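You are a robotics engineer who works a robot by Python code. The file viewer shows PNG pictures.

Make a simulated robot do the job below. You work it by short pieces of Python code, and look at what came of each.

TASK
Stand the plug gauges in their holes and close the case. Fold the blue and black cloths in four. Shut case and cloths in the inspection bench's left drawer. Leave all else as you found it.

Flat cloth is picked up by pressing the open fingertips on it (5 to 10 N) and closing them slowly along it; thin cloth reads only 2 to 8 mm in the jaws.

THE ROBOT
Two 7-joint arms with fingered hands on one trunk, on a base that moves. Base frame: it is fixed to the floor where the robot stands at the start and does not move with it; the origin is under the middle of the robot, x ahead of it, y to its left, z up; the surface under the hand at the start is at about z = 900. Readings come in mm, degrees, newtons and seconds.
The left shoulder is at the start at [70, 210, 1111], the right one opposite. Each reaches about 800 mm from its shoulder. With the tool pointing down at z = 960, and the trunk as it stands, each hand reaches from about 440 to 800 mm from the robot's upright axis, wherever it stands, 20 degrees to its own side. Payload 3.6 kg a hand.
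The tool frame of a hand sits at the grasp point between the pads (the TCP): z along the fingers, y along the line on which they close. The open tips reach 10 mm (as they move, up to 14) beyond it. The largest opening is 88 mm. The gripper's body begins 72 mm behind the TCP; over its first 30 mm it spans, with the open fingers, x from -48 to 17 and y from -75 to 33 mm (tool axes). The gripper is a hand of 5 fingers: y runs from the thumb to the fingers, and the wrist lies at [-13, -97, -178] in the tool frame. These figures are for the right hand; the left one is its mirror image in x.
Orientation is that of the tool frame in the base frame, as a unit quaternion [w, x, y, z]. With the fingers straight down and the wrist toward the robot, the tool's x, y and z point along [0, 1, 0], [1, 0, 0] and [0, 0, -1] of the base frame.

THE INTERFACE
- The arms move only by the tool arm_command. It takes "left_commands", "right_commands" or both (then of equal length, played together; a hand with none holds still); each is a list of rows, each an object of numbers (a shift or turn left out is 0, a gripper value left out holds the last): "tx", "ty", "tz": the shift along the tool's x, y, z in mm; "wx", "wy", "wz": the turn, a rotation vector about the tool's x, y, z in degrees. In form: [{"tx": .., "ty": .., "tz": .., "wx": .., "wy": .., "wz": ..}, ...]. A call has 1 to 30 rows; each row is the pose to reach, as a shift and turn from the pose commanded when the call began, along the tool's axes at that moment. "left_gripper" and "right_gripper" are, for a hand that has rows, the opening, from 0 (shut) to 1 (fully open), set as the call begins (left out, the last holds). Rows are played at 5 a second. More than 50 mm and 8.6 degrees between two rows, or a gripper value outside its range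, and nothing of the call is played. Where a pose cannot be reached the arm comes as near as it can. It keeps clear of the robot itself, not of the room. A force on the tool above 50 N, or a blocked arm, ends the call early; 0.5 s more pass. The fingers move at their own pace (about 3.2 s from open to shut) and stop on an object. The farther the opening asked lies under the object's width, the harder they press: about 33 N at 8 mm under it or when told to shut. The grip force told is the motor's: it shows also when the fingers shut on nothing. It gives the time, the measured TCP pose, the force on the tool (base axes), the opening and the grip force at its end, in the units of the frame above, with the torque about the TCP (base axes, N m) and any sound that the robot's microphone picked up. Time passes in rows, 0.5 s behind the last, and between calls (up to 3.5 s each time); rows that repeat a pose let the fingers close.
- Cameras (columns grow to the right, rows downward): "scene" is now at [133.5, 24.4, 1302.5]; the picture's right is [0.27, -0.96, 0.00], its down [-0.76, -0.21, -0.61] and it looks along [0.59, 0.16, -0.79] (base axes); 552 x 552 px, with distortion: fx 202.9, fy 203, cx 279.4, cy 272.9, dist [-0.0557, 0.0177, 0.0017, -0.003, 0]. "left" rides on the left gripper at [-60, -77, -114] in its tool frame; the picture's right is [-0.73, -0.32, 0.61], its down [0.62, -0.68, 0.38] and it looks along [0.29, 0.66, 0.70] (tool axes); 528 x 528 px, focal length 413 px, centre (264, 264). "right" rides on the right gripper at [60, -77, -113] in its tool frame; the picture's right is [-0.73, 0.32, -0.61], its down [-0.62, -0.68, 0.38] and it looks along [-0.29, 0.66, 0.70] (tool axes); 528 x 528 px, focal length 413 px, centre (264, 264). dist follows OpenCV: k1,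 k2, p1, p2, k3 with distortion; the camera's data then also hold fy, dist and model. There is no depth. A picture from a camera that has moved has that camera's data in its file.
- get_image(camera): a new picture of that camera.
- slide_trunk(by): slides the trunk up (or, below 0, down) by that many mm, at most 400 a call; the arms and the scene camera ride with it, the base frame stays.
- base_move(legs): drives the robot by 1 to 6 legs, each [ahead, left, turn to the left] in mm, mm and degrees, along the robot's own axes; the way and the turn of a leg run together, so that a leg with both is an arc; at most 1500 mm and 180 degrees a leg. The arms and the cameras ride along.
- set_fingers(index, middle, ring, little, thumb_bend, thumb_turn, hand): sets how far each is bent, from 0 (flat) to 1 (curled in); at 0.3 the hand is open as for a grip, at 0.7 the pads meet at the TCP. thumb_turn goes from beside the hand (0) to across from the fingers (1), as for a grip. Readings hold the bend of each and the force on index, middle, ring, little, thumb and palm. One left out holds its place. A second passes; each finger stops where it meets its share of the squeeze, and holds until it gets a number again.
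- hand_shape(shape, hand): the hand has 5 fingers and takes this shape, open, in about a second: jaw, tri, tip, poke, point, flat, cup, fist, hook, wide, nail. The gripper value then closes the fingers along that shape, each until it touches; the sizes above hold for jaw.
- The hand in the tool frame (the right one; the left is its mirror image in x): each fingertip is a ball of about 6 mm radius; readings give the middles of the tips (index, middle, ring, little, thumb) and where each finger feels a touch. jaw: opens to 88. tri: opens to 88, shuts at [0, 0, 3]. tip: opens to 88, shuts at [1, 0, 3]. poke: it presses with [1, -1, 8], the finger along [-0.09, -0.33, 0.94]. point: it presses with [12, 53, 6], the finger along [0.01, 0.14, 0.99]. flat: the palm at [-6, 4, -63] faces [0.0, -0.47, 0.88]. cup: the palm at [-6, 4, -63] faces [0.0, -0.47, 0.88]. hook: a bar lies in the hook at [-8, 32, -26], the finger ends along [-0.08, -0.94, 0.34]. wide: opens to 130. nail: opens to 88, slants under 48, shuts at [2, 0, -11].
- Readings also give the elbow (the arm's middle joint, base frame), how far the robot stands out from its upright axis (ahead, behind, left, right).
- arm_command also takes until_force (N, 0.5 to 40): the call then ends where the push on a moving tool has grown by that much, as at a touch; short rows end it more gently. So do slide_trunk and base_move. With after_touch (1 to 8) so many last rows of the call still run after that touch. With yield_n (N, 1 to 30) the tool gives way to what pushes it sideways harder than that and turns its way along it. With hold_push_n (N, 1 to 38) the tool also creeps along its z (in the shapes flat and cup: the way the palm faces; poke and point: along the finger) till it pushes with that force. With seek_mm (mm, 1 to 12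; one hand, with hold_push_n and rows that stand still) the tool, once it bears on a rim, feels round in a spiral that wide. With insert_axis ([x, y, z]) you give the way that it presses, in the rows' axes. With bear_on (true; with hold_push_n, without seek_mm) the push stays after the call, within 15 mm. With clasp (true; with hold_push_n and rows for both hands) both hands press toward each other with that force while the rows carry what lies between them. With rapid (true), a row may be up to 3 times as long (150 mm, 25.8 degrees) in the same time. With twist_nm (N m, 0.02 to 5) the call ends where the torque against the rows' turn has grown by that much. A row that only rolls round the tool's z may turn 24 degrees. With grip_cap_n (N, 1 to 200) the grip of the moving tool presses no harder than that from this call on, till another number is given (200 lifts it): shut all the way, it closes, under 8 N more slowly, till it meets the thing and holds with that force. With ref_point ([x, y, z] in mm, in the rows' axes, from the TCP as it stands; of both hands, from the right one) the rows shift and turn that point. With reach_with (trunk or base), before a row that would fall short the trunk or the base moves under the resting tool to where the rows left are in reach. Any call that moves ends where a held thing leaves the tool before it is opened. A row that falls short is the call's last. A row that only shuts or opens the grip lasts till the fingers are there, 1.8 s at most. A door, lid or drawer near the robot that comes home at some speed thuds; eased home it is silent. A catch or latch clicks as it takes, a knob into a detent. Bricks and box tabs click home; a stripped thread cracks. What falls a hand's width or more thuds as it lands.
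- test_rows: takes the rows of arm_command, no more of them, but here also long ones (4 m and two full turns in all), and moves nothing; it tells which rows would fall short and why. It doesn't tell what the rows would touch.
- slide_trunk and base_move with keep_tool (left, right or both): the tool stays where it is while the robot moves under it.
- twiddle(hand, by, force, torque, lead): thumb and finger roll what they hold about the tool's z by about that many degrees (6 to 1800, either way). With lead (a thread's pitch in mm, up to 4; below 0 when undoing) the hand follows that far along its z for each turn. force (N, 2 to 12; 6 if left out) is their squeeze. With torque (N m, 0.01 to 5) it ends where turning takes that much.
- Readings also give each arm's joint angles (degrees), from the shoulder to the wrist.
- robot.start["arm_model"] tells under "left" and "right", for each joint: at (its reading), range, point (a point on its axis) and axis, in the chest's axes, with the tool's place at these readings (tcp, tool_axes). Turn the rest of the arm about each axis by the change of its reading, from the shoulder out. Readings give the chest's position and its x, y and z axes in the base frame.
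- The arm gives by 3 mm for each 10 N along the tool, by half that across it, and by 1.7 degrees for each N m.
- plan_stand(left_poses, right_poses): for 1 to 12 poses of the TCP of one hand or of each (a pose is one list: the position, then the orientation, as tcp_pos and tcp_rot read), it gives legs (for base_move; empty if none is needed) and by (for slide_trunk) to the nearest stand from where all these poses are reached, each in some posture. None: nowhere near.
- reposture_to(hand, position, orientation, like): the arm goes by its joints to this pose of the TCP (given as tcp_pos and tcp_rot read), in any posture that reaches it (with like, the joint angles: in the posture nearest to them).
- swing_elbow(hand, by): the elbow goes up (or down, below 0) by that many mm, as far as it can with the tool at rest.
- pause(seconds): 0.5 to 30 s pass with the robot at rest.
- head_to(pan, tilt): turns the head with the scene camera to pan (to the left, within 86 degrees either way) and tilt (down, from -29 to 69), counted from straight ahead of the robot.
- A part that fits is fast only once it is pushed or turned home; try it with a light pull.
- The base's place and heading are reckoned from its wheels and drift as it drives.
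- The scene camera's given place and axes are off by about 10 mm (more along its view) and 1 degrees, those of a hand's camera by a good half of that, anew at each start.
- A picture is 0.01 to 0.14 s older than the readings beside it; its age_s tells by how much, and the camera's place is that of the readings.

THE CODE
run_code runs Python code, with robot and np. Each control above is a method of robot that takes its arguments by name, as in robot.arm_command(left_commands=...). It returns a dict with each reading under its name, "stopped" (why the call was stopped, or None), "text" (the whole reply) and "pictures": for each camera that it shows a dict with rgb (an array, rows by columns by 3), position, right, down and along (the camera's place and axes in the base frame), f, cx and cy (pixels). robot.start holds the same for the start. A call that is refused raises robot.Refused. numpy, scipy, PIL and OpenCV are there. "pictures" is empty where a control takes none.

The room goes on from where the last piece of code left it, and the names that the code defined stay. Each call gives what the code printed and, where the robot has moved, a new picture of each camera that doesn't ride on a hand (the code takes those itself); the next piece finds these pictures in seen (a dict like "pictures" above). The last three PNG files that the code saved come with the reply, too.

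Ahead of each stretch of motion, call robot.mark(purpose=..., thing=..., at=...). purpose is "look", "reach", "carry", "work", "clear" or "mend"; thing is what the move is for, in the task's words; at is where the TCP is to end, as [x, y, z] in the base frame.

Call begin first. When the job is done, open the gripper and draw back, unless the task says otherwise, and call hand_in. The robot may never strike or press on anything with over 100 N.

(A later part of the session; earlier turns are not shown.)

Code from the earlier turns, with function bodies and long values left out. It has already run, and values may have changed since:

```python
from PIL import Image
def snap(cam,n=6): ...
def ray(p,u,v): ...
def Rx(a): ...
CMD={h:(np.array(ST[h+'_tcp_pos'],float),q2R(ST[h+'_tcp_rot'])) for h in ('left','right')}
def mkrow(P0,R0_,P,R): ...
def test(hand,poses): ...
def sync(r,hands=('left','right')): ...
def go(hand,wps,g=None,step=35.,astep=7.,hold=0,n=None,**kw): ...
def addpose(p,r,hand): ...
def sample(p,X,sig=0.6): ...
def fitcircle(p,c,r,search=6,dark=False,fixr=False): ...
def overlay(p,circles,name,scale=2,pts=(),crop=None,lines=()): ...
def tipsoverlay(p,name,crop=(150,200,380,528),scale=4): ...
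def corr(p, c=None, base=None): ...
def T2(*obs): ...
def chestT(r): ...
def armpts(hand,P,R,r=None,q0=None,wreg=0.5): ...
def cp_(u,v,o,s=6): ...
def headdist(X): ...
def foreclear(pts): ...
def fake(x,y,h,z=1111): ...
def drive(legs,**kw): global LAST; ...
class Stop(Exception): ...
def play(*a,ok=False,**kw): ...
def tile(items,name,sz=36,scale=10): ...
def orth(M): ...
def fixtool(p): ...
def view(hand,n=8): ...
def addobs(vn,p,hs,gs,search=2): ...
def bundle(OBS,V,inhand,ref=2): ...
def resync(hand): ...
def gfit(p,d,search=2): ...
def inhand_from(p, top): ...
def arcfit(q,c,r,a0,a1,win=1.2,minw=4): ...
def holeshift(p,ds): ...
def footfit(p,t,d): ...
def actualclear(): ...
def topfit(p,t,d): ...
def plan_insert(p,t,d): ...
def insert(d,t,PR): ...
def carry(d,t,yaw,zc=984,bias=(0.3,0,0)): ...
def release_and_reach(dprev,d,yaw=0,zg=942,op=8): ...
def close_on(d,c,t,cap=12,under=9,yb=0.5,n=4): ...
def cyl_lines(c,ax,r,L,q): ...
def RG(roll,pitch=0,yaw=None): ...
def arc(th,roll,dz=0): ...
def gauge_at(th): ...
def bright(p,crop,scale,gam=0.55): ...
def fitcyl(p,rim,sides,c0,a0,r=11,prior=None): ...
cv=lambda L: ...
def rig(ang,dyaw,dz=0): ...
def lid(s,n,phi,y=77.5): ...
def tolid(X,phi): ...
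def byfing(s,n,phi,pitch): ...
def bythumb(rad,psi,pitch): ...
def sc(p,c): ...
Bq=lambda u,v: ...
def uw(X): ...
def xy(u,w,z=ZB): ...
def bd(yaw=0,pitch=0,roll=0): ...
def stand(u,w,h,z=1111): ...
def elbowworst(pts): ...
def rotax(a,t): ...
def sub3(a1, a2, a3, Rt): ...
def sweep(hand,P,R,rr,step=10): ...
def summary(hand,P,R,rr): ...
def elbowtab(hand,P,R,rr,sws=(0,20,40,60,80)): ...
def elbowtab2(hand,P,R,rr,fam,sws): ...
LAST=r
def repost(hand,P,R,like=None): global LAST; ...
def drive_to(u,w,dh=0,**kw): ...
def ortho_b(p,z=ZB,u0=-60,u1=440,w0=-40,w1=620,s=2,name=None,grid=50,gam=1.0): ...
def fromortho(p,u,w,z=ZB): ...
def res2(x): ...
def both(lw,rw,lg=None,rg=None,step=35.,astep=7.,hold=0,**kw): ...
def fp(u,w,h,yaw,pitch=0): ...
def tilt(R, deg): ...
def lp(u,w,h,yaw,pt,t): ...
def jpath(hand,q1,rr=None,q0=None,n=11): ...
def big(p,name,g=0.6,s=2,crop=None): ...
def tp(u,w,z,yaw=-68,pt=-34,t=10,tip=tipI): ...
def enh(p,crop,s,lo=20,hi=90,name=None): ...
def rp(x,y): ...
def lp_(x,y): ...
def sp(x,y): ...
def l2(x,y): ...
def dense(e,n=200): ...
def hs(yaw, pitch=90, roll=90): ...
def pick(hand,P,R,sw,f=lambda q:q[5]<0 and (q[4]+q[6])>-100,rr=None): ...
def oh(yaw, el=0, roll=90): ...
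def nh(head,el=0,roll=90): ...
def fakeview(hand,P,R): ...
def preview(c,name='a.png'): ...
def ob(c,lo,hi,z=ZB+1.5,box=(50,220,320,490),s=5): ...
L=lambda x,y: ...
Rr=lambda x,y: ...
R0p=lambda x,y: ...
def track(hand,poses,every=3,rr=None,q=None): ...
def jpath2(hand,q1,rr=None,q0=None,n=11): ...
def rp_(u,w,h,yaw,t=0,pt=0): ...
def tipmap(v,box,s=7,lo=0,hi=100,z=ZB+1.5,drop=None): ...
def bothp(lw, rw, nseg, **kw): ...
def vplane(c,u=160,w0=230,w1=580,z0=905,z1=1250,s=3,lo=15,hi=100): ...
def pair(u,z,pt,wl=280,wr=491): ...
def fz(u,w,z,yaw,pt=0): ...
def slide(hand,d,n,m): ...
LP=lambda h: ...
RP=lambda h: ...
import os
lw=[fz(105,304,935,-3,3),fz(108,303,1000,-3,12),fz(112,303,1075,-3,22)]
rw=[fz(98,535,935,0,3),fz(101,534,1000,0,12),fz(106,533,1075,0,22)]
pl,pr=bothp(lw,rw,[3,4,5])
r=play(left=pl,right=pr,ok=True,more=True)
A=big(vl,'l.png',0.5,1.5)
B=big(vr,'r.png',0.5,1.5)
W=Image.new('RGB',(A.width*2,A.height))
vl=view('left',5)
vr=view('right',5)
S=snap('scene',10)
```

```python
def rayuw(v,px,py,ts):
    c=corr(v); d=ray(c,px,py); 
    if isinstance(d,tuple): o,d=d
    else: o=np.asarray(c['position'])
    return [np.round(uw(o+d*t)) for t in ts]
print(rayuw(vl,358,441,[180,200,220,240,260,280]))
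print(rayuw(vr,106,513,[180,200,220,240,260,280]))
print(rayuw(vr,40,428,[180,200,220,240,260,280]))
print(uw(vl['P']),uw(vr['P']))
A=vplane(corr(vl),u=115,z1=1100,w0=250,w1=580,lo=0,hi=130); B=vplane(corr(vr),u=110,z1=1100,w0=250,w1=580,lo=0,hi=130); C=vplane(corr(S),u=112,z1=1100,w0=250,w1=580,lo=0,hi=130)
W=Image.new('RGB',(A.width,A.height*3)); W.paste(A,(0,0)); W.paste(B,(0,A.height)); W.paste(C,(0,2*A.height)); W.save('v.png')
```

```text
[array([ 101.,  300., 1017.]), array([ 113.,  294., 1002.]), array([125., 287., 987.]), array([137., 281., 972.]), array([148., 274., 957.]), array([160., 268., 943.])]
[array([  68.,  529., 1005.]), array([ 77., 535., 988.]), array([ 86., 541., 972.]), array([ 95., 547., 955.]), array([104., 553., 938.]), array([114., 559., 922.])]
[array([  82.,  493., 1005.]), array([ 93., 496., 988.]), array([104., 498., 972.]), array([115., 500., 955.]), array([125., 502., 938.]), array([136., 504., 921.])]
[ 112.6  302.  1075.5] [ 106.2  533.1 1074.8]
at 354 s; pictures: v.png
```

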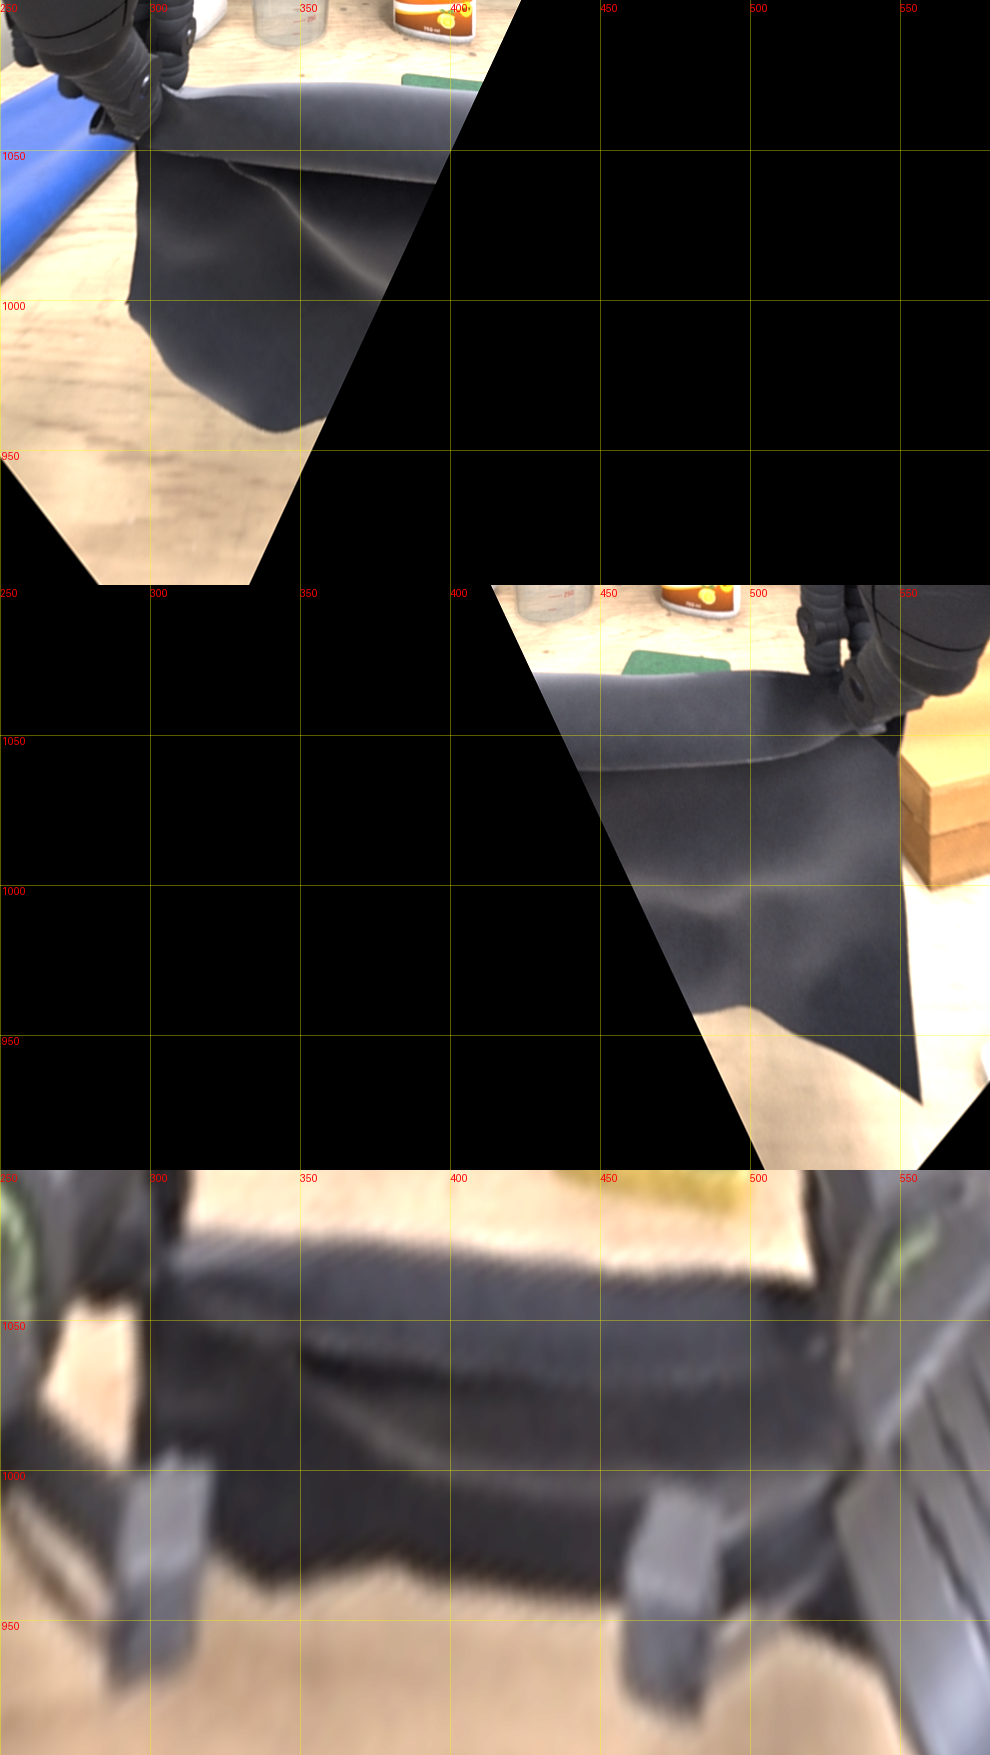

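```python
def etab(hand,P,R,rr=None,sws=(0,20,40,60,80,100)):
    o=[x for x in sweep(hand,P,R,rr or LAST) if x[1][5]<0]
    s=''
    for sw in sws:
        v=[x for x in o if x[0]==sw]
        s+=f' sw{sw}:'+(f"m{max(v,key=lambda x:x[2])[2]:3.0f} w{uw(v[0][3])[1]:4.0f}" if v else '    -     ')
    return s
for hand,yaws in (('left',(-90,-75,-60,-45)),('right',(90,75,60,-15,-30,0))):
    for yaw in yaws:
        for u in (80,175):
            for z in (912,1050):
                print(hand,yaw,u,z,etab(hand,*fz(u,418,z,yaw,1)))
```

```text
left -90 80 912  sw0:    -      sw20:    -      sw40:m  8 w 227 sw60:m 18 w 200 sw80:m 28 w 186 sw100:m 37 w 187
left -90 80 1050  sw0:    -      sw20:    -      sw40:    -      sw60:m  7 w 161 sw80:m 20 w 141 sw100:m 32 w 142
left -90 175 912  sw0:    -      sw20:    -      sw40:    -      sw60:    -      sw80:    -      sw100:    -     
left -90 175 1050  sw0:    -      sw20:    -      sw40:    -      sw60:m  4 w 254 sw80:m 10 w 247 sw100:m 15 w 247
left -75 80 912  sw0:    -      sw20:m  5 w 256 sw40:m 15 w 212 sw60:m 26 w 180 sw80:m 38 w 164 sw100:m 39 w 165
left -75 80 1050  sw0:    -      sw20:    -      sw40:m  0 w 187 sw60:m 14 w 146 sw80:m 28 w 124 sw100:m 42 w 125
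left -75 175 912  sw0:    -      sw20:    -      sw40:    -      sw60:    -      sw80:    -      sw100:    -     
left -75 175 1050  sw0:    -      sw20:    -      sw40:m  5 w 240 sw60:m 14 w 216 sw80:m 22 w 204 sw100:m 31 w 204
left -60 80 912  sw0:m  4 w 307 sw20:m 12 w 251 sw40:m 22 w 203 sw60:m 33 w 168 sw80:m 45 w 150 sw100:m 38 w 152
left -60 80 1050  sw0:    -      sw20:    -      sw40:m  4 w 181 sw60:m 18 w 137 sw80:m 32 w 114 sw100:m 41 w 115
left -60 175 912  sw0:m 13 w 311 sw20:m 18 w 288 sw40:m 23 w 268 sw60:m 26 w 254 sw80:m 28 w 246 sw100:m 27 w 247
left -60 175 1050  sw0:    -      sw20:m  1 w 265 sw40:m 10 w 225 sw60:m 20 w 195 sw80:m 31 w 180 sw100:m 39 w 180
left -45 80 912  sw0:m 11 w 310 sw20:m 17 w 250 sw40:m 26 w 199 sw60:m 36 w 162 sw80:m 46 w 144 sw100:m 36 w 147
left -45 80 1050  sw0:    -      sw20:    -      sw40:m  6 w 179 sw60:m 18 w 134 sw80:m 31 w 110 sw100:m 40 w 113
left -45 175 912  sw0:m 13 w 315 sw20:m 21 w 281 sw40:m 27 w 252 sw60:m 31 w 231 sw80:m 33 w 220 sw100:m 32 w 221
left -45 175 1050  sw0:    -      sw20:m  4 w 264 sw40:m 13 w 218 sw60:m 23 w 185 sw80:m 34 w 168 sw100:m 41 w 169
right 90 80 912  sw0:m  1 w 647 sw20:m  9 w 693 sw40:m 19 w 729 sw60:m 30 w 751 sw80:m 43 w 756 sw100:m 38 w 744
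right 90 80 1050  sw0:    -      sw20:    -      sw40:m  3 w 741 sw60:m 16 w 774 sw80:m 31 w 787 sw100:m 41 w 779
right 90 175 912  sw0:m 11 w 622 sw20:m 15 w 642 sw40:m 21 w 658 sw60:m 27 w 668 sw80:m 32 w 672 sw100:m 31 w 668
right 90 175 1050  sw0:    -      sw20:    -      sw40:m  5 w 699 sw60:m 16 w 724 sw80:m 26 w 734 sw100:m 36 w 730
right 75 80 912  sw0:m  8 w 654 sw20:m 15 w 703 sw40:m 24 w 742 sw60:m 35 w 764 sw80:m 47 w 769 sw100:m 37 w 753
right 75 80 1050  sw0:    -      sw20:    -      sw40:m  5 w 750 sw60:m 18 w 783 sw80:m 32 w 796 sw100:m 40 w 786
right 75 175 912  sw0:m 15 w 629 sw20:m 20 w 660 sw40:m 27 w 685 sw60:m 36 w 701 sw80:m 38 w 706 sw100:m 37 w 700
right 75 175 1050  sw0:    -      sw20:m  0 w 673 sw40:m 10 w 713 sw60:m 21 w 741 sw80:m 33 w 753 sw100:m 43 w 748
right 60 80 912  sw0:m 13 w 658 sw20:m 19 w 709 sw40:m 26 w 748 sw60:m 35 w 769 sw80:m 44 w 771 sw100:m 35 w 753
right 60 80 1050  sw0:    -      sw20:    -      sw40:m  5 w 751 sw60:m 16 w 784 sw80:m 28 w 796 sw100:m 39 w 784
right 60 175 912  sw0:m 16 w 632 sw20:m 25 w 669 sw40:m 31 w 699 sw60:m 39 w 717 sw80:m 41 w 722 sw100:m 40 w 714
right 60 175 1050  sw0:    -      sw20:m  3 w 676 sw40:m 11 w 720 sw60:m 22 w 749 sw80:m 34 w 762 sw100:m 42 w 756
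right -15 80 912  sw0:    -      sw20:    -      sw40:    -      sw60:    -      sw80:    -      sw100:m  2 w 654
right -15 80 1050  sw0:    -      sw20:    -      sw40:    -      sw60:    -      sw80:    -      sw100:    -     
right -15 175 912  sw0:m  8 w 589 sw20:m  7 w 618 sw40:m  5 w 639 sw60:m  6 w 650 sw80:m  9 w 649 sw100:m 15 w 637
right -15 175 1050  sw0:    -      sw20:    -      sw40:    -      sw60:    -      sw80:    -      sw100:m  1 w 674
right -30 80 912  sw0:    -      sw20:    -      sw40:    -      sw60:    -      sw80:    -      sw100:    -     
right -30 80 1050  sw0:    -      sw20:    -      sw40:    -      sw60:    -      sw80:    -      sw100:    -     
right -30 175 912  sw0:m  5 w 568 sw20:m  1 w 591 sw40:    -      sw60:m  0 w 615 sw80:m  3 w 614 sw100:m  9 w 605
right -30 175 1050  sw0:    -      sw20:    -      sw40:    -      sw60:    -      sw80:    -      sw100:    -     
right 0 80 912  sw0:m  7 w 637 sw20:m  2 w 677 sw40:    -      sw60:m  0 w 713 sw80:m  4 w 705 sw100:m 10 w 680
right 0 80 1050  sw0:    -      sw20:    -      sw40:    -      sw60:    -      sw80:    -      sw100:    -     
right 0 175 912  sw0:m 11 w 605 sw20:m 14 w 640 sw40:m 13 w 665 sw60:m 14 w 679 sw80:m 18 w 679 sw100:m 23 w 665
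right 0 175 1050  sw0:    -      sw20:    -      sw40:    -      sw60:    -      sw80:m  1 w 710 sw100:m 10 w 700
at 354 s; pictures: none, as the robot has not moved
```

```python
wp=[(170,1058,22),(222,1036,20),(222,1022,19),(188,1005,18),(140,985,16),(97,956,14),(72,930,11),(63,916,8)]
lw=[fz(u+2,302,z,-3,p) for u,z,p in wp]; rw=[fz(u,533,z,3,p) for u,z,p in wp]
pl,pr=bothp(lw,rw,[2,2,1.5,1.5,2,2,2,1.5])
track('left',pl,3); track('right',pr,3)
print(test('left',pl)[:200]); print(test('right',pr)[:300])
```

```text
0 [ 128.  303. 1074.] [38, 37, -53, 110, 11, -57, 49] err 0.0 m 24 elb [-253.   99. 1164.]
3 [ 214.  302. 1044.] [47, 26, -57, 84, 16, -47, 43] err 0.0 m 34 elb [-195.  141. 1173.]
6 [ 196.  302. 1012.] [44, 27, -58, 84, 14, -46, 45] err 0.0 m 35 elb [-206.  140. 1163.]
9 [124. 302. 976.] [35, 34, -59, 97, 9, -50, 50] err 0.0 m 31 elb [-255.  116. 1146.]
12 [ 75. 302. 934.] [29, 37, -60, 101, 6, -50, 53] err 0.0 m 31 elb [-285.  109. 1136.]
14 [ 65. 302. 920.] [29, 37, -61, 100, 9, -51, 52] err 0.0 m 30 elb [-284.  110. 1136.]
0 [ 123.  533. 1074.] [6, 0, -20, 120, -27, -74, 27] err 0.0 m 7 elb [-245.  686. 1055.]
3 [ 212.  533. 1044.] [18, 2, -16, 99, -18, -64, 27] err 0.0 m 17 elb [-179.  686. 1074.]
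6 [ 194.  533. 1012.] [15, 4, -19, 99, -18, -63, 31] err 0.0 m 18 elb [-192.  701. 1068.]
9 [122. 533. 976.] [3, 3, -20, 108, -22, -64, 32] err 0.0 m 17 elb [-255.  708. 1052.]
12 [ 73. 533. 934.] [-4, 3, -22, 109, -25, -63, 34] err 0.0 m 18 elb [-296.  714. 1049.]
14 [ 63. 533. 920.] [-5, 3, -22, 108, -23, -64, 34] err 0.0 m 17 elb [-298.  714. 1049.]
every row is in reach
left fingertips at the last pose, as now bent (base frame): [[618.0, 512.0, 913.0], [620.0, 525.0, 913.0], [620.0, 539.0, 916.0], [623.0, 552.0, 926.0], [609.0, 519.0, 912.0]]
every row is in reach
right fingertips at the last pose, as now bent (base frame): [[571.0, 298.0, 913.0], [569.0, 282.0, 913.0], [550.0, 272.0, 970.0], [547.0, 262.0, 974.0], [558.0, 292.0, 912.0]]
at 354 s; pictures: scene
```

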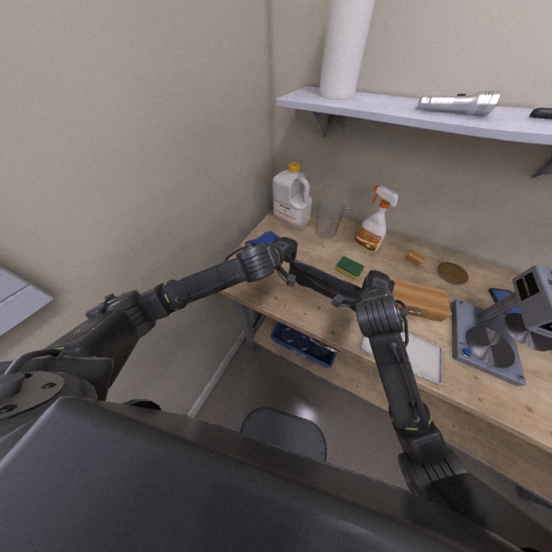

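```python
robot.mark(purpose='work',thing='black cloth',at=xy(64,302,916).tolist())
r=play(left=pl,right=pr,ok=True,more=True)
vl=view('left',4); vr=view('right',4); S=snap('scene',8)
A=tipmap(vl,(10,230,250,450),s=4,hi=110); B=tipmap(vr,(10,230,400,600),s=4,hi=110)
W=Image.new('RGB',(A.width*2,A.height)); W.paste(A,(0,0)); W.paste(B,(A.width,0)); W.save('lr.png')
ob(corr(S),0,110,box=(-20,260,230,620),s=3.5).save('o.png')
A=big(vl,'l.png',0.5,1.5); B=big(vr,'r.png',0.5,1.5)
W=Image.new('RGB',(A.width*2,A.height)); W.paste(A,(0,0)); W.paste(B,(A.width,0)); W.save('lr2.png'); os.remove('l.png'); os.remove('r.png')
```

```text
NOTE right off by [ 1.2 -0.8 -2.8]
t 357.1 stopped: None
  left P [615.1 517.2 916.7] z [0.136, -0.036, -0.99] y [0.956, -0.256, 0.141] F [-0.3, -0.6, 1.6] gap 0.0 grip 9.9 ff [0.0, 0.0, 0.0, 0.0, 0.0, 0.1]
   q [26.5, 35.8, -58.5, 99.4, 7.8, -51.0, 50.2] elbow [306.0, 775.0, 1129.0] tips [[-3.3, 4.1, 3.7], [9.0, 2.6, 3.4], [22.4, -1.5, 0.1], [36.5, 0.4, -9.6], [0.4, -6.8, 4.4]] bend [0.68, 0.71, 0.72, 0.72, 0.7, 1.0] T [0.03, 0.09, 0.04]
  right P [565.  290.4 916.7] z [0.142, -0.023, -0.99] y [0.977, -0.159, 0.144] F [1.1, -1.3, 0.7] gap 0.0 grip 10.1 ff [0.0, 0.0, 0.0, 0.1, 0.1, 0.0]
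   q [-0.3, 13.0, -31.0, 107.6, -20.4, -67.1, 46.3] elbow [194.0, 142.0, 1055.0] tips [[8.9, 3.2, 3.9], [-8.1, 3.8, 4.9], [-20.5, -4.1, -54.8], [-30.6, -5.1, -58.2], [1.0, -8.3, 3.9]] bend [0.69, 0.7, 1.0, 1.0, 0.7, 1.0] T [0.17, 0.13, 0.15]
  extra {"left joints allow a turn about the tool's z of": [40.0, -60.0], "right joints allow a turn about the tool's z of": [40.0, -260.0]}
at 357 s; pictures: scene, lr.png, o.png, lr2.png
```

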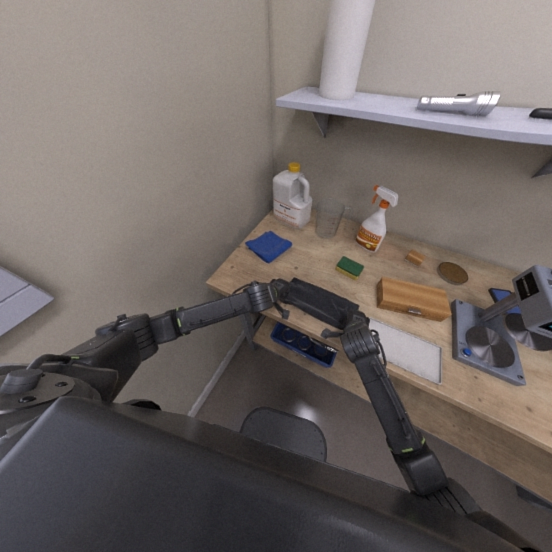

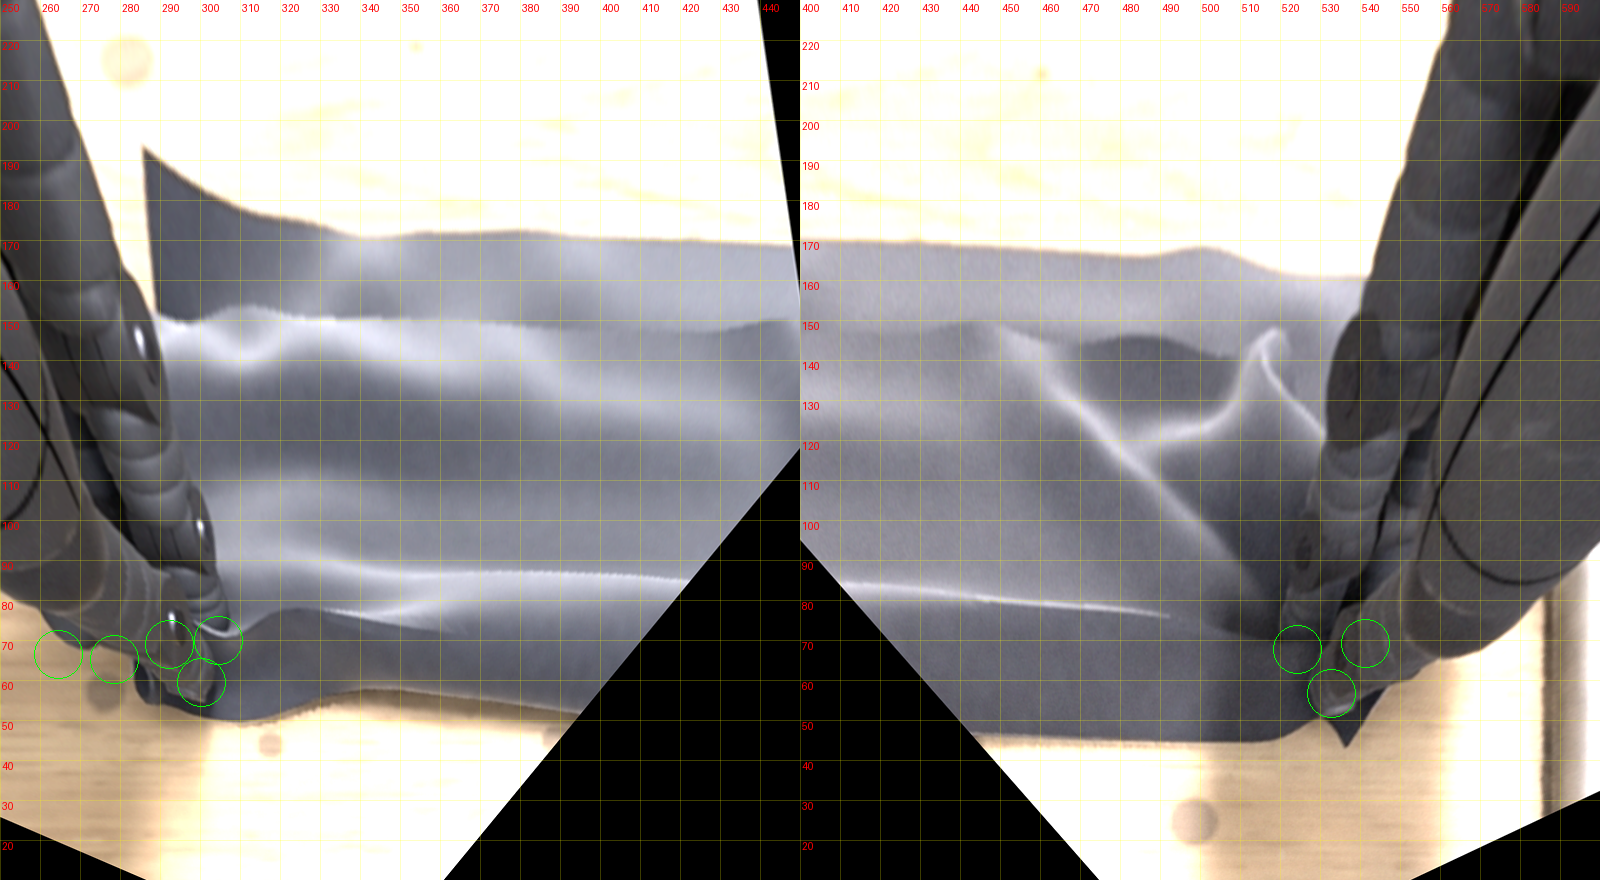

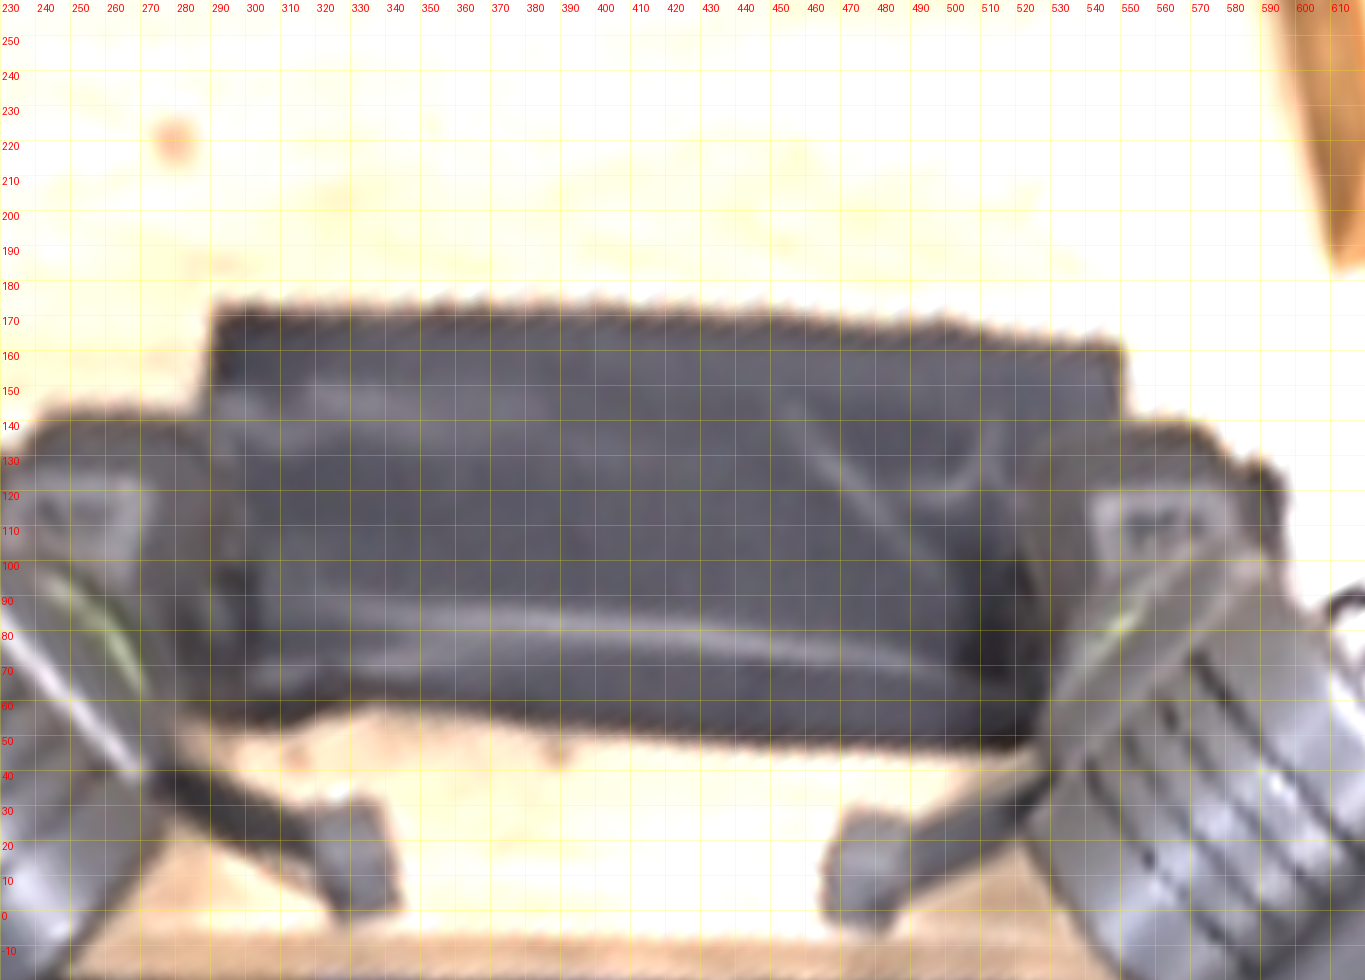

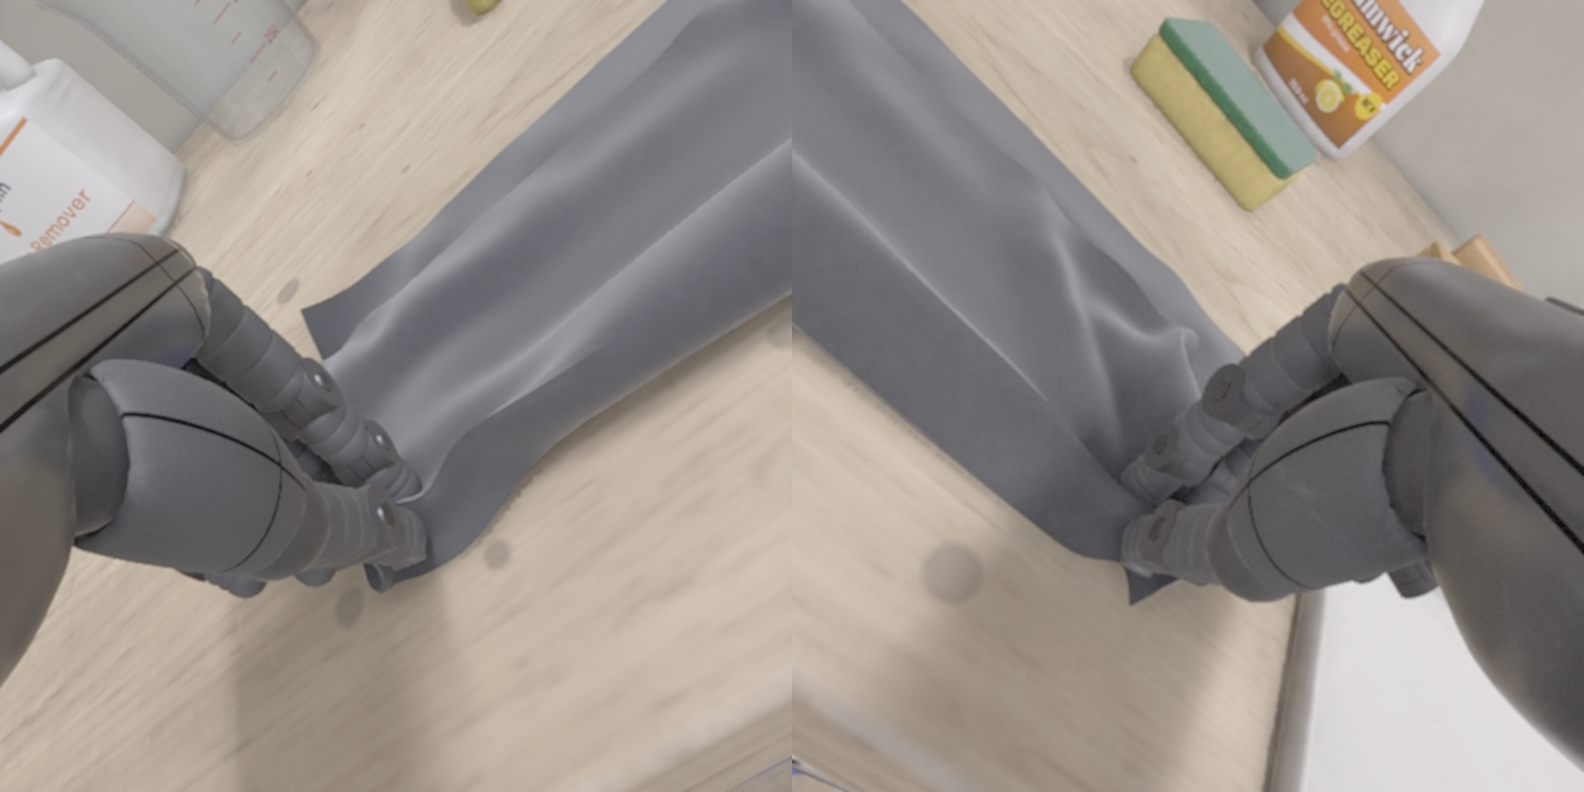

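```python
robot.mark(purpose='clear',thing='black cloth',at=xy(50,302,960).tolist())
sync(LAST)
r=play(left=slide('left',-12,7,6),right=slide('right',-12,7,6),lg=0.33,rg=0.33,hold_push_n=3,ok=True)
lw=[fz(51,302,930,-3,8),fz(50,306,975,-14,6)]
rw=[fz(49,533,930,3,8),fz(60,532,975,18,6)]
pl,pr=bothp(lw,rw,[1.5,2.5])
r=play(left=pl,right=pr,ok=True,more=True)
vl=view('left',4); vr=view('right',4); S=snap('scene',8)
A=tipmap(vl,(10,230,250,450),s=4,hi=110); B=tipmap(vr,(10,230,400,600),s=4,hi=110)
W=Image.new('RGB',(A.width*2,A.height)); W.paste(A,(0,0)); W.paste(B,(A.width,0)); W.save('lr.png')
ob(corr(S),0,110,box=(-20,260,230,620),s=3.5).save('o.png')
A=big(vl,'l.png',0.5,1.5); B=big(vr,'r.png',0.5,1.5)
W=Image.new('RGB',(A.width*2,A.height)); W.paste(A,(0,0)); W.paste(B,(A.width,0)); W.save('lr2.png'); os.remove('l.png'); os.remove('r.png')
```

```text
t 359.0 stopped: None
  left P [604.1 520.1 914.9] z [0.136, -0.036, -0.99] y [0.956, -0.256, 0.141] F [0.0, 0.2, 0.7] gap 28.9 grip 0.1 ff [0.1, 0.0, 0.0, 0.0, 0.0, 0.0]
  right P [553.3 292.5 913.5] z [0.142, -0.023, -0.99] y [0.977, -0.159, 0.144] F [1.1, -1.3, 0.7] gap 29.6 grip 0.0 ff [0.0, 0.1, 0.0, 0.0, 0.4, 0.1]
  extra {'right_touch': [None, None, None, None, [2.7, -24.9, 10.7]], "left joints allow a turn about the tool's z of": [50.0, -60.0], "right joints allow a turn about the tool's z of": [40.0, -260.0]}
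t 360.8 stopped: None
  left P [598.9 516.  978.1] z [0.094, -0.045, -0.995] y [0.892, -0.44, 0.104] F [-0.2, 0.3, 0.4] gap 28.9 grip 0.0 ff [0.0, 0.0, 0.1, 0.1, 0.1, 0.0]
   q [32.9, 43.3, -59.6, 110.3, 24.4, -53.9, 38.1] elbow [319.0, 808.0, 1163.0] tips [[-5.3, 19.5, 3.0], [8.6, 21.0, 3.4], [22.9, 21.2, -0.5], [36.4, 21.9, -9.9], [0.0, -21.7, 2.7]] bend [0.57, 0.56, 0.57, 0.57, 0.58, 1.0] T [-0.02, 0.08, -0.01]
  right P [560.9 292.9 978.2] z [0.098, 0.011, -0.995] y [0.99, 0.104, 0.099] F [0.7, -1.1, -0.9] gap 29.2 grip 0.0 ff [0.0, 0.0, 0.1, 0.1, 0.0, 0.1]
   q [4.3, 20.0, -29.9, 118.9, -0.9, -74.1, 30.6] elbow [217.0, 105.0, 1067.0] tips [[7.2, 20.1, 3.4], [-6.8, 21.6, 3.5], [-20.8, -6.5, -46.9], [-29.0, -7.6, -51.8], [-0.1, -21.5, 1.6]] bend [0.57, 0.57, 0.95, 0.96, 0.56, 1.0] T [0.15, 0.03, 0.1]
  extra {"left joints allow a turn about the tool's z of": [200.0, -30.0], "right joints allow a turn about the tool's z of": [30.0, -240.0]}
at 361 s; pictures: scene, lr.png, o.png, lr2.png
```

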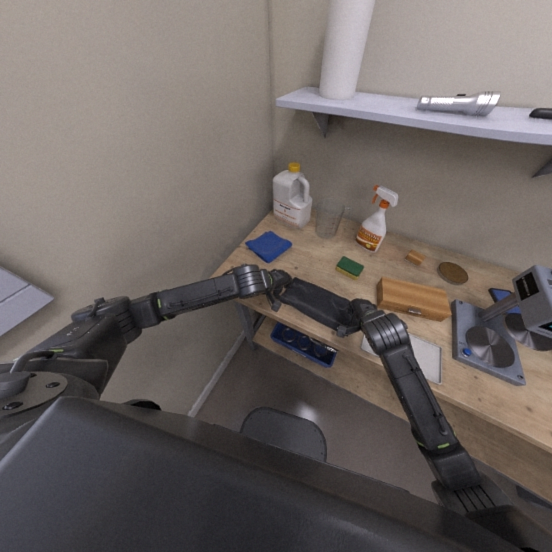

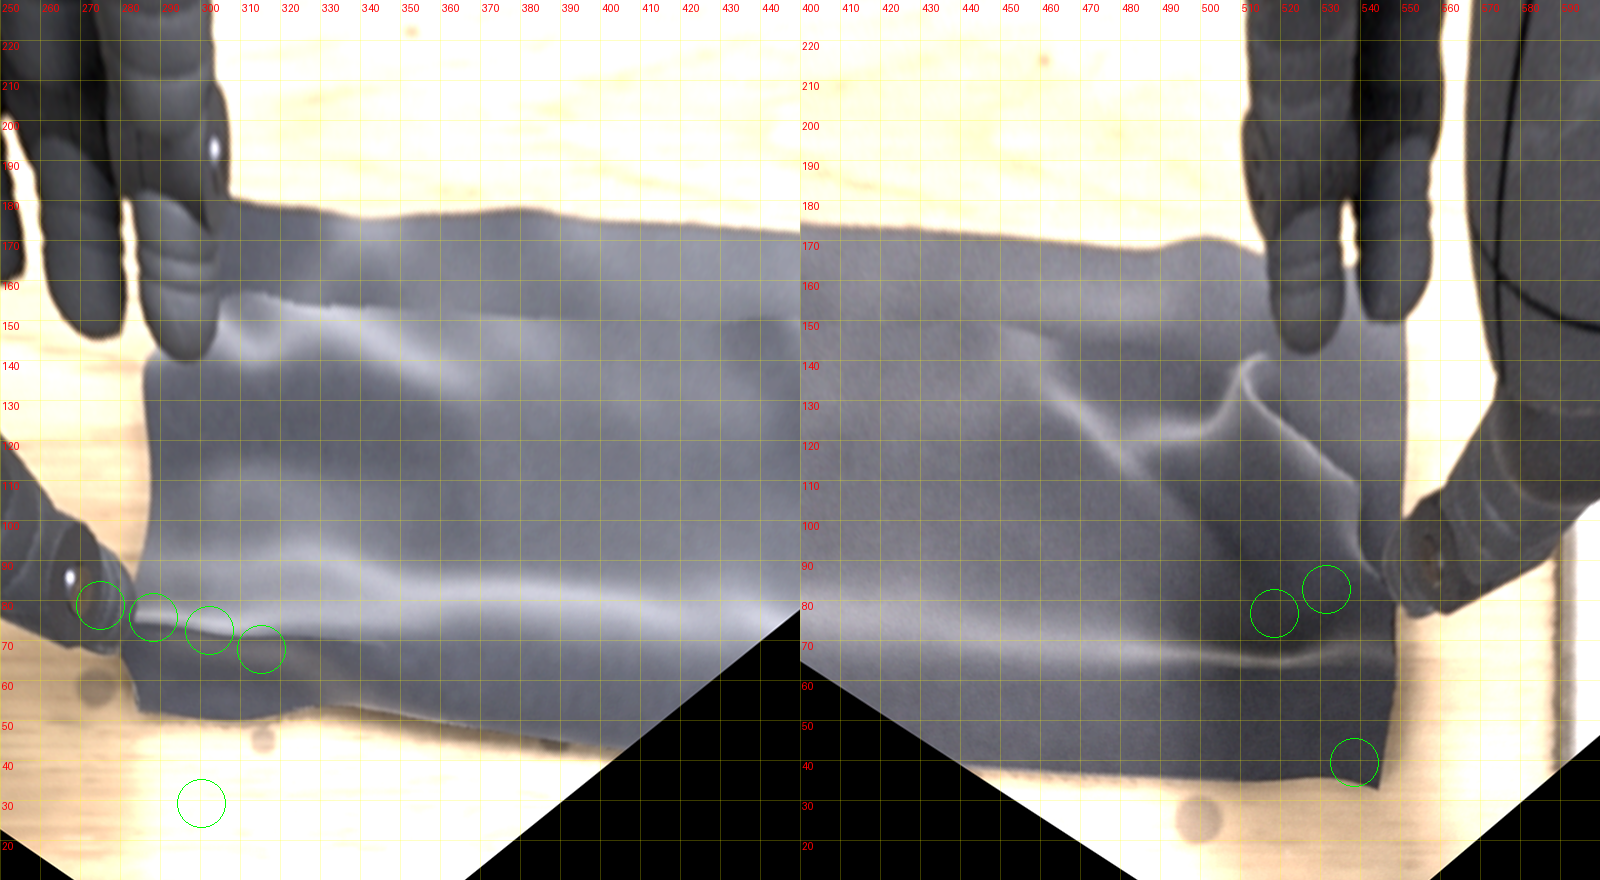

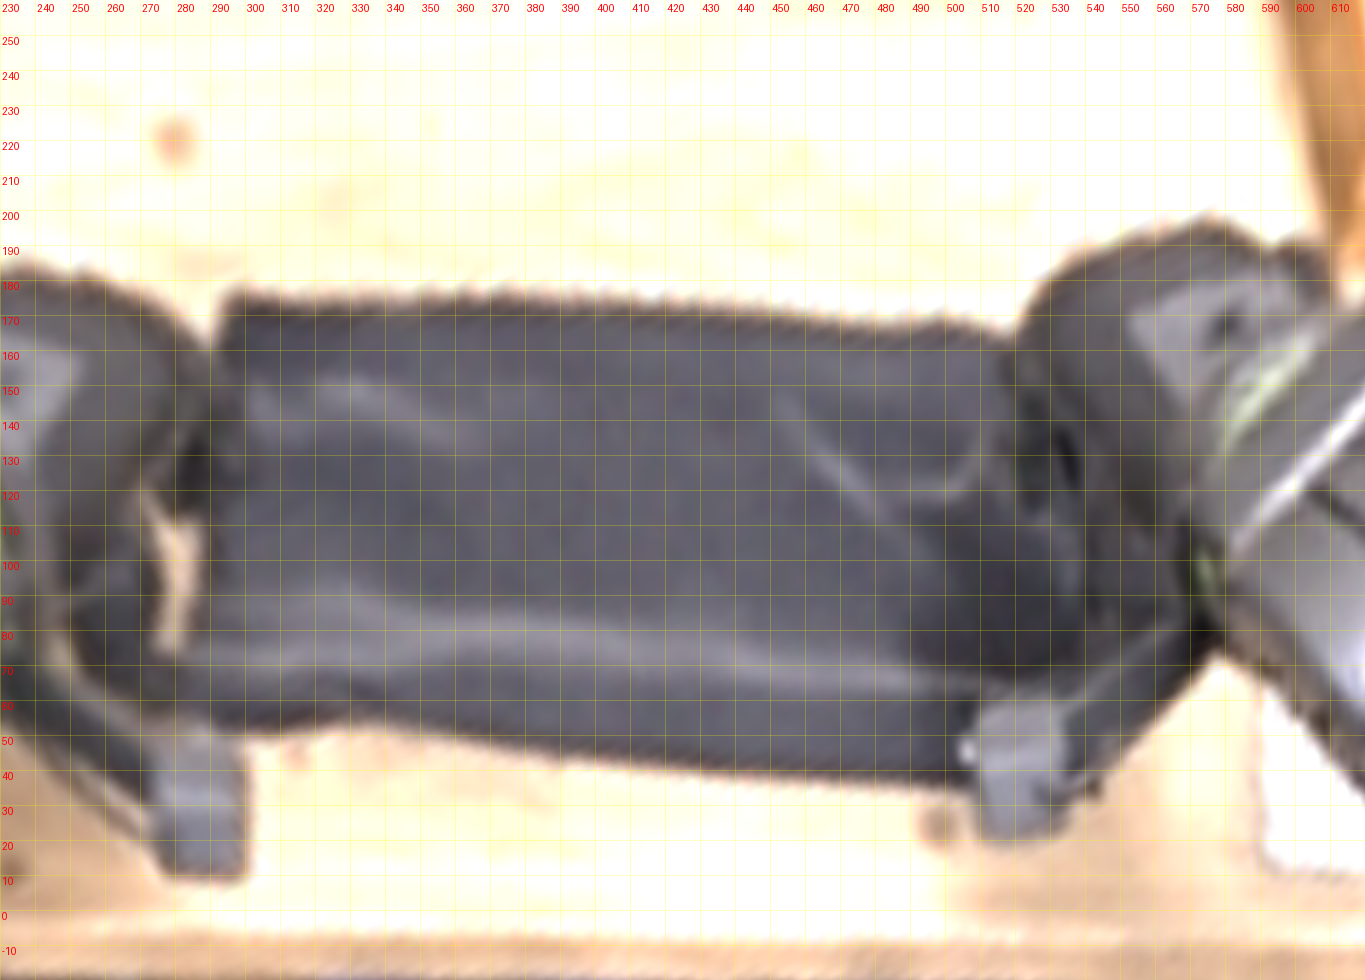

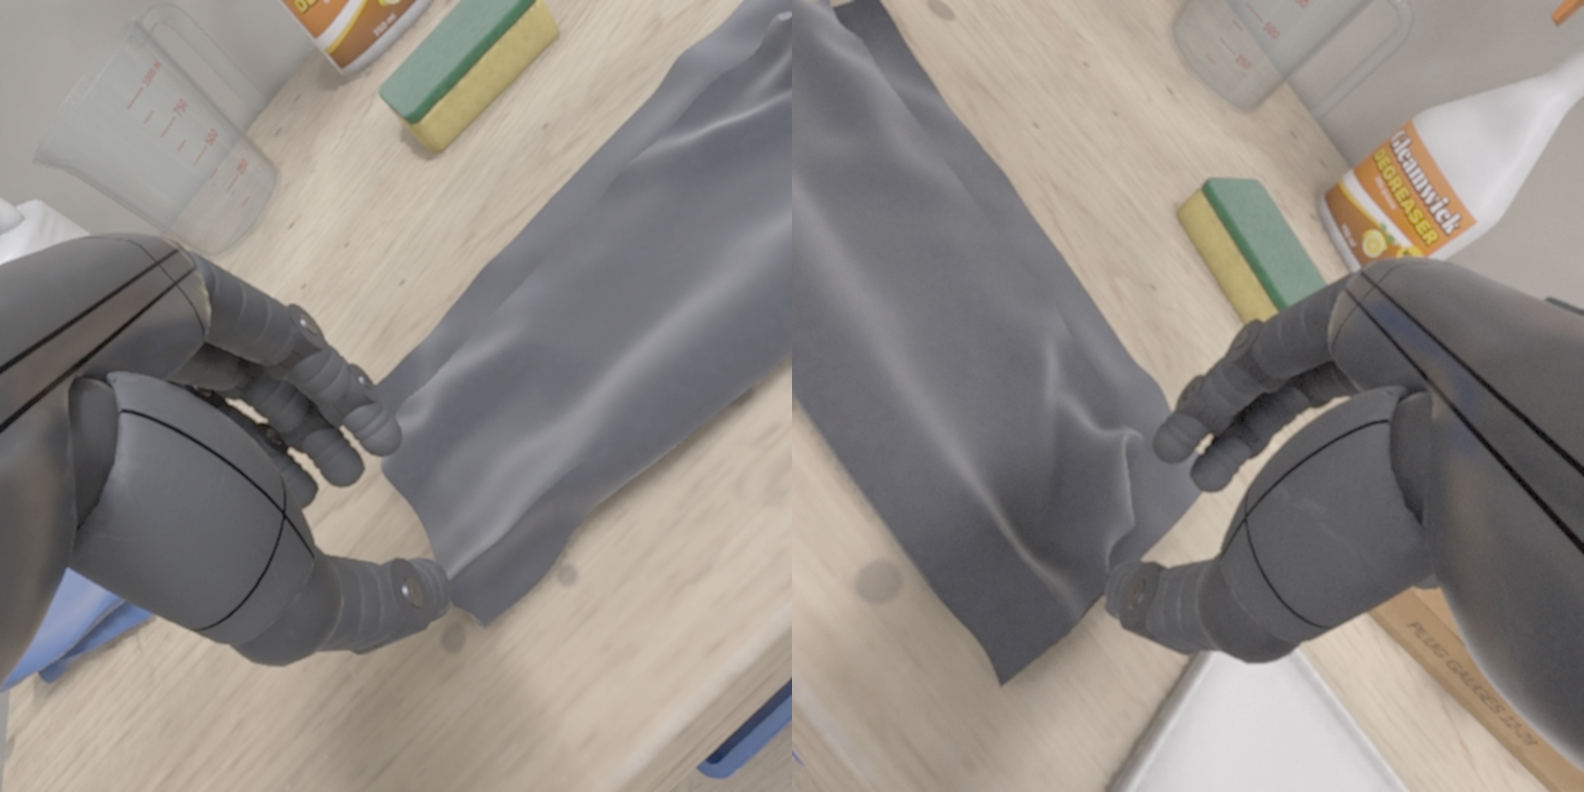

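```python
def testb(pl,pr):
    a={}
    for h,ps in (('left',pl),('right',pr)):
        P0,R0_=CMD[h]; a[h+'_commands']=[mkrow(P0,R0_,P,R) for P,R in ps]
    return robot.test_rows(**a)['text']
lw=[fz(54,350,965,-45,3),fz(57,405,940,-80,1),fz(57,414.5,924,-85,1)]
rw=[fz(115,485,968,50,3),fz(155,430,942,80,1),fz(158,419.5,924,85,1)]
pl,pr=bothp(lw,rw,[4.5,5,2])
track('left',pl,3); track('right',pr,3)
print(testb(pl,pr))
ext=lambda u,yaw,sg:[fz(u,417,912,yaw,1),fz(u,400,980,yaw,1),fz(u,365,1050,yaw,1),fz(u,448,985,yaw,5*sg),fz(u,525,918,yaw,18*sg)]
print(testb(pl+ext(57,-85,-1),pr+ext(158,85,1)))
```

```text
0 [ 50. 311. 977.] [35, 44, -62, 109, 28, -52, 35] err 0.0 m 29 elb [-279.   79. 1169.]
3 [ 53. 342. 970.] [45, 42, -71, 101, 51, -43, 7] err 0.0 m 38 elb [-245.   81. 1191.]
6 [ 55. 375. 957.] [52, 35, -77, 91, 75, -43, -27] err 0.0 m 38 elb [-209.  104. 1197.]
9 [ 57. 407. 940.] [54, 26, -79, 78, 90, -52, -55] err 0.0 m 29 elb [-178.  144. 1191.]
11 [ 57. 415. 928.] [53, 23, -79, 73, 92, -53, -61] err 0.0 m 28 elb [-172.  157. 1187.]
0 [ 66. 527. 978.] [7, 22, -32, 117, 3, -72, 29] err 0.0 m 9 elb [-221.  794. 1071.]
3 [105. 494. 973.] [26, 30, -45, 103, 29, -60, 16] err 0.0 m 21 elb [-134.  814. 1119.]
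6 [133. 460. 960.] [41, 28, -58, 85, 54, -51, -10] err 0.0 m 30 elb [ -81.  788. 1155.]
9 [156. 428. 942.] [50, 18, -64, 62, 76, -51, -42] err 0.0 m 30 elb [ -51.  730. 1176.]
11 [158. 420. 928.] [52, 14, -65, 54, 82, -51, -52] err 0.0 m 30 elb [ -49.  709. 1179.]
every row is in reach
left fingertips at the last pose, as now bent (base frame): [[575.0, 389.0, 925.0], [589.0, 386.0, 925.0], [602.0, 384.0, 928.0], [615.0, 382.0, 938.0], [585.0, 429.0, 924.0]]
right fingertips at the last pose, as now bent (base frame): [[680.0, 403.0, 924.0], [694.0, 400.0, 924.0], [699.0, 369.0, 973.0], [708.0, 365.0, 978.0], [675.0, 362.0, 924.0]]
every row is in reach
left fingertips at the last pose, as now bent (base frame): [[551.0, 283.0, 912.0], [565.0, 280.0, 912.0], [579.0, 277.0, 915.0], [591.0, 272.0, 924.0], [561.0, 321.0, 925.0]]
right fingertips at the last pose, as now bent (base frame): [[658.0, 300.0, 924.0], [672.0, 297.0, 924.0], [673.0, 253.0, 963.0], [681.0, 248.0, 968.0], [653.0, 260.0, 912.0]]
at 361 s; pictures: scene
```

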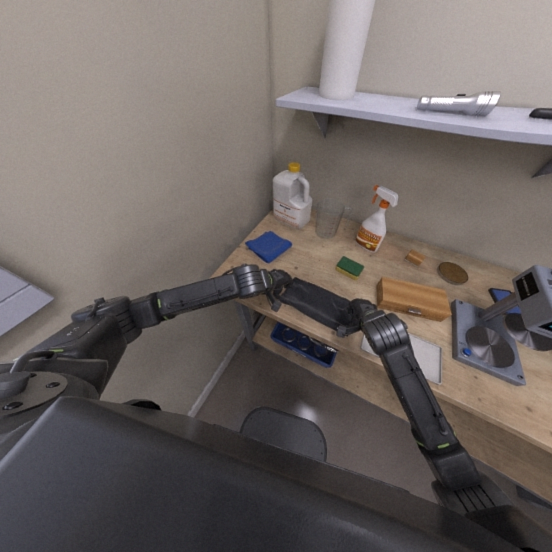

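```python
robot.mark(purpose='reach',thing='black cloth',at=xy(57,414.5,924).tolist())
r=play(left=pl,right=pr,lg=0.36,rg=0.36,ok=True,more=True)
vl=view('left',4); vr=view('right',4); S=snap('scene',8)
A=tipmap(vl,(10,210,340,580),s=3.5,hi=110); B=tipmap(vr,(10,210,260,500),s=3.5,hi=110)
W=Image.new('RGB',(A.width*2,A.height)); W.paste(B,(0,0)); W.paste(A,(A.width,0)); W.save('lr.png')
big(S,'s.png',0.55,5,(220,220,420,380))
A=big(vl,'l.png',0.5,1.5); B=big(vr,'r.png',0.5,1.5)
W=Image.new('RGB',(A.width*2,A.height)); W.paste(A,(0,0)); W.paste(B,(A.width,0)); W.save('lr2.png'); os.remove('l.png'); os.remove('r.png')
```

```text
t 363.8 stopped: None
  left P [582.7 408.3 927.5] z [-0.007, -0.02, -1.0] y [-0.13, -0.991, 0.02] F [-0.1, -0.1, 0.3] gap 30.9 grip 0.1 ff [0.0, 0.0, 0.0, 0.0, 0.1, 0.0]
   q [51.8, 23.2, -76.9, 74.3, 90.5, -54.5, -60.4] elbow [409.0, 710.0, 1182.0] tips [[-5.3, 21.8, 3.2], [8.3, 22.3, 3.4], [23.3, 22.2, 0.1], [35.8, 24.7, -9.7], [0.8, -22.3, 3.2]] bend [0.56, 0.56, 0.56, 0.55, 0.56, 1.0] T [0.02, 0.04, 0.04]
  right P [681.1 381.4 926.3] z [-0.002, 0.012, -1.0] y [0.295, 0.956, 0.011] F [1.1, -1.3, 0.3] gap 31.9 grip 0.1 ff [0.0, 0.1, 0.0, 0.0, 0.1, 0.2]
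   q [43.8, 9.3, -44.2, 54.4, 64.7, -60.9, -54.5] elbow [398.0, 165.0, 1151.0] tips [[7.2, 21.9, 3.6], [-7.5, 22.2, 2.8], [-20.8, -6.5, -46.9], [-29.0, -7.6, -51.8], [-0.2, -23.3, 2.0]] bend [0.55, 0.56, 0.95, 0.96, 0.55, 1.0] T [0.15, 0.14, 0.09]
  extra {"left joints allow a turn about the tool's z of": [50.0, -100.0], "right joints allow a turn about the tool's z of": [70.0, -20.0]}
at 364 s; pictures: scene, lr.png, s.png, lr2.png
```

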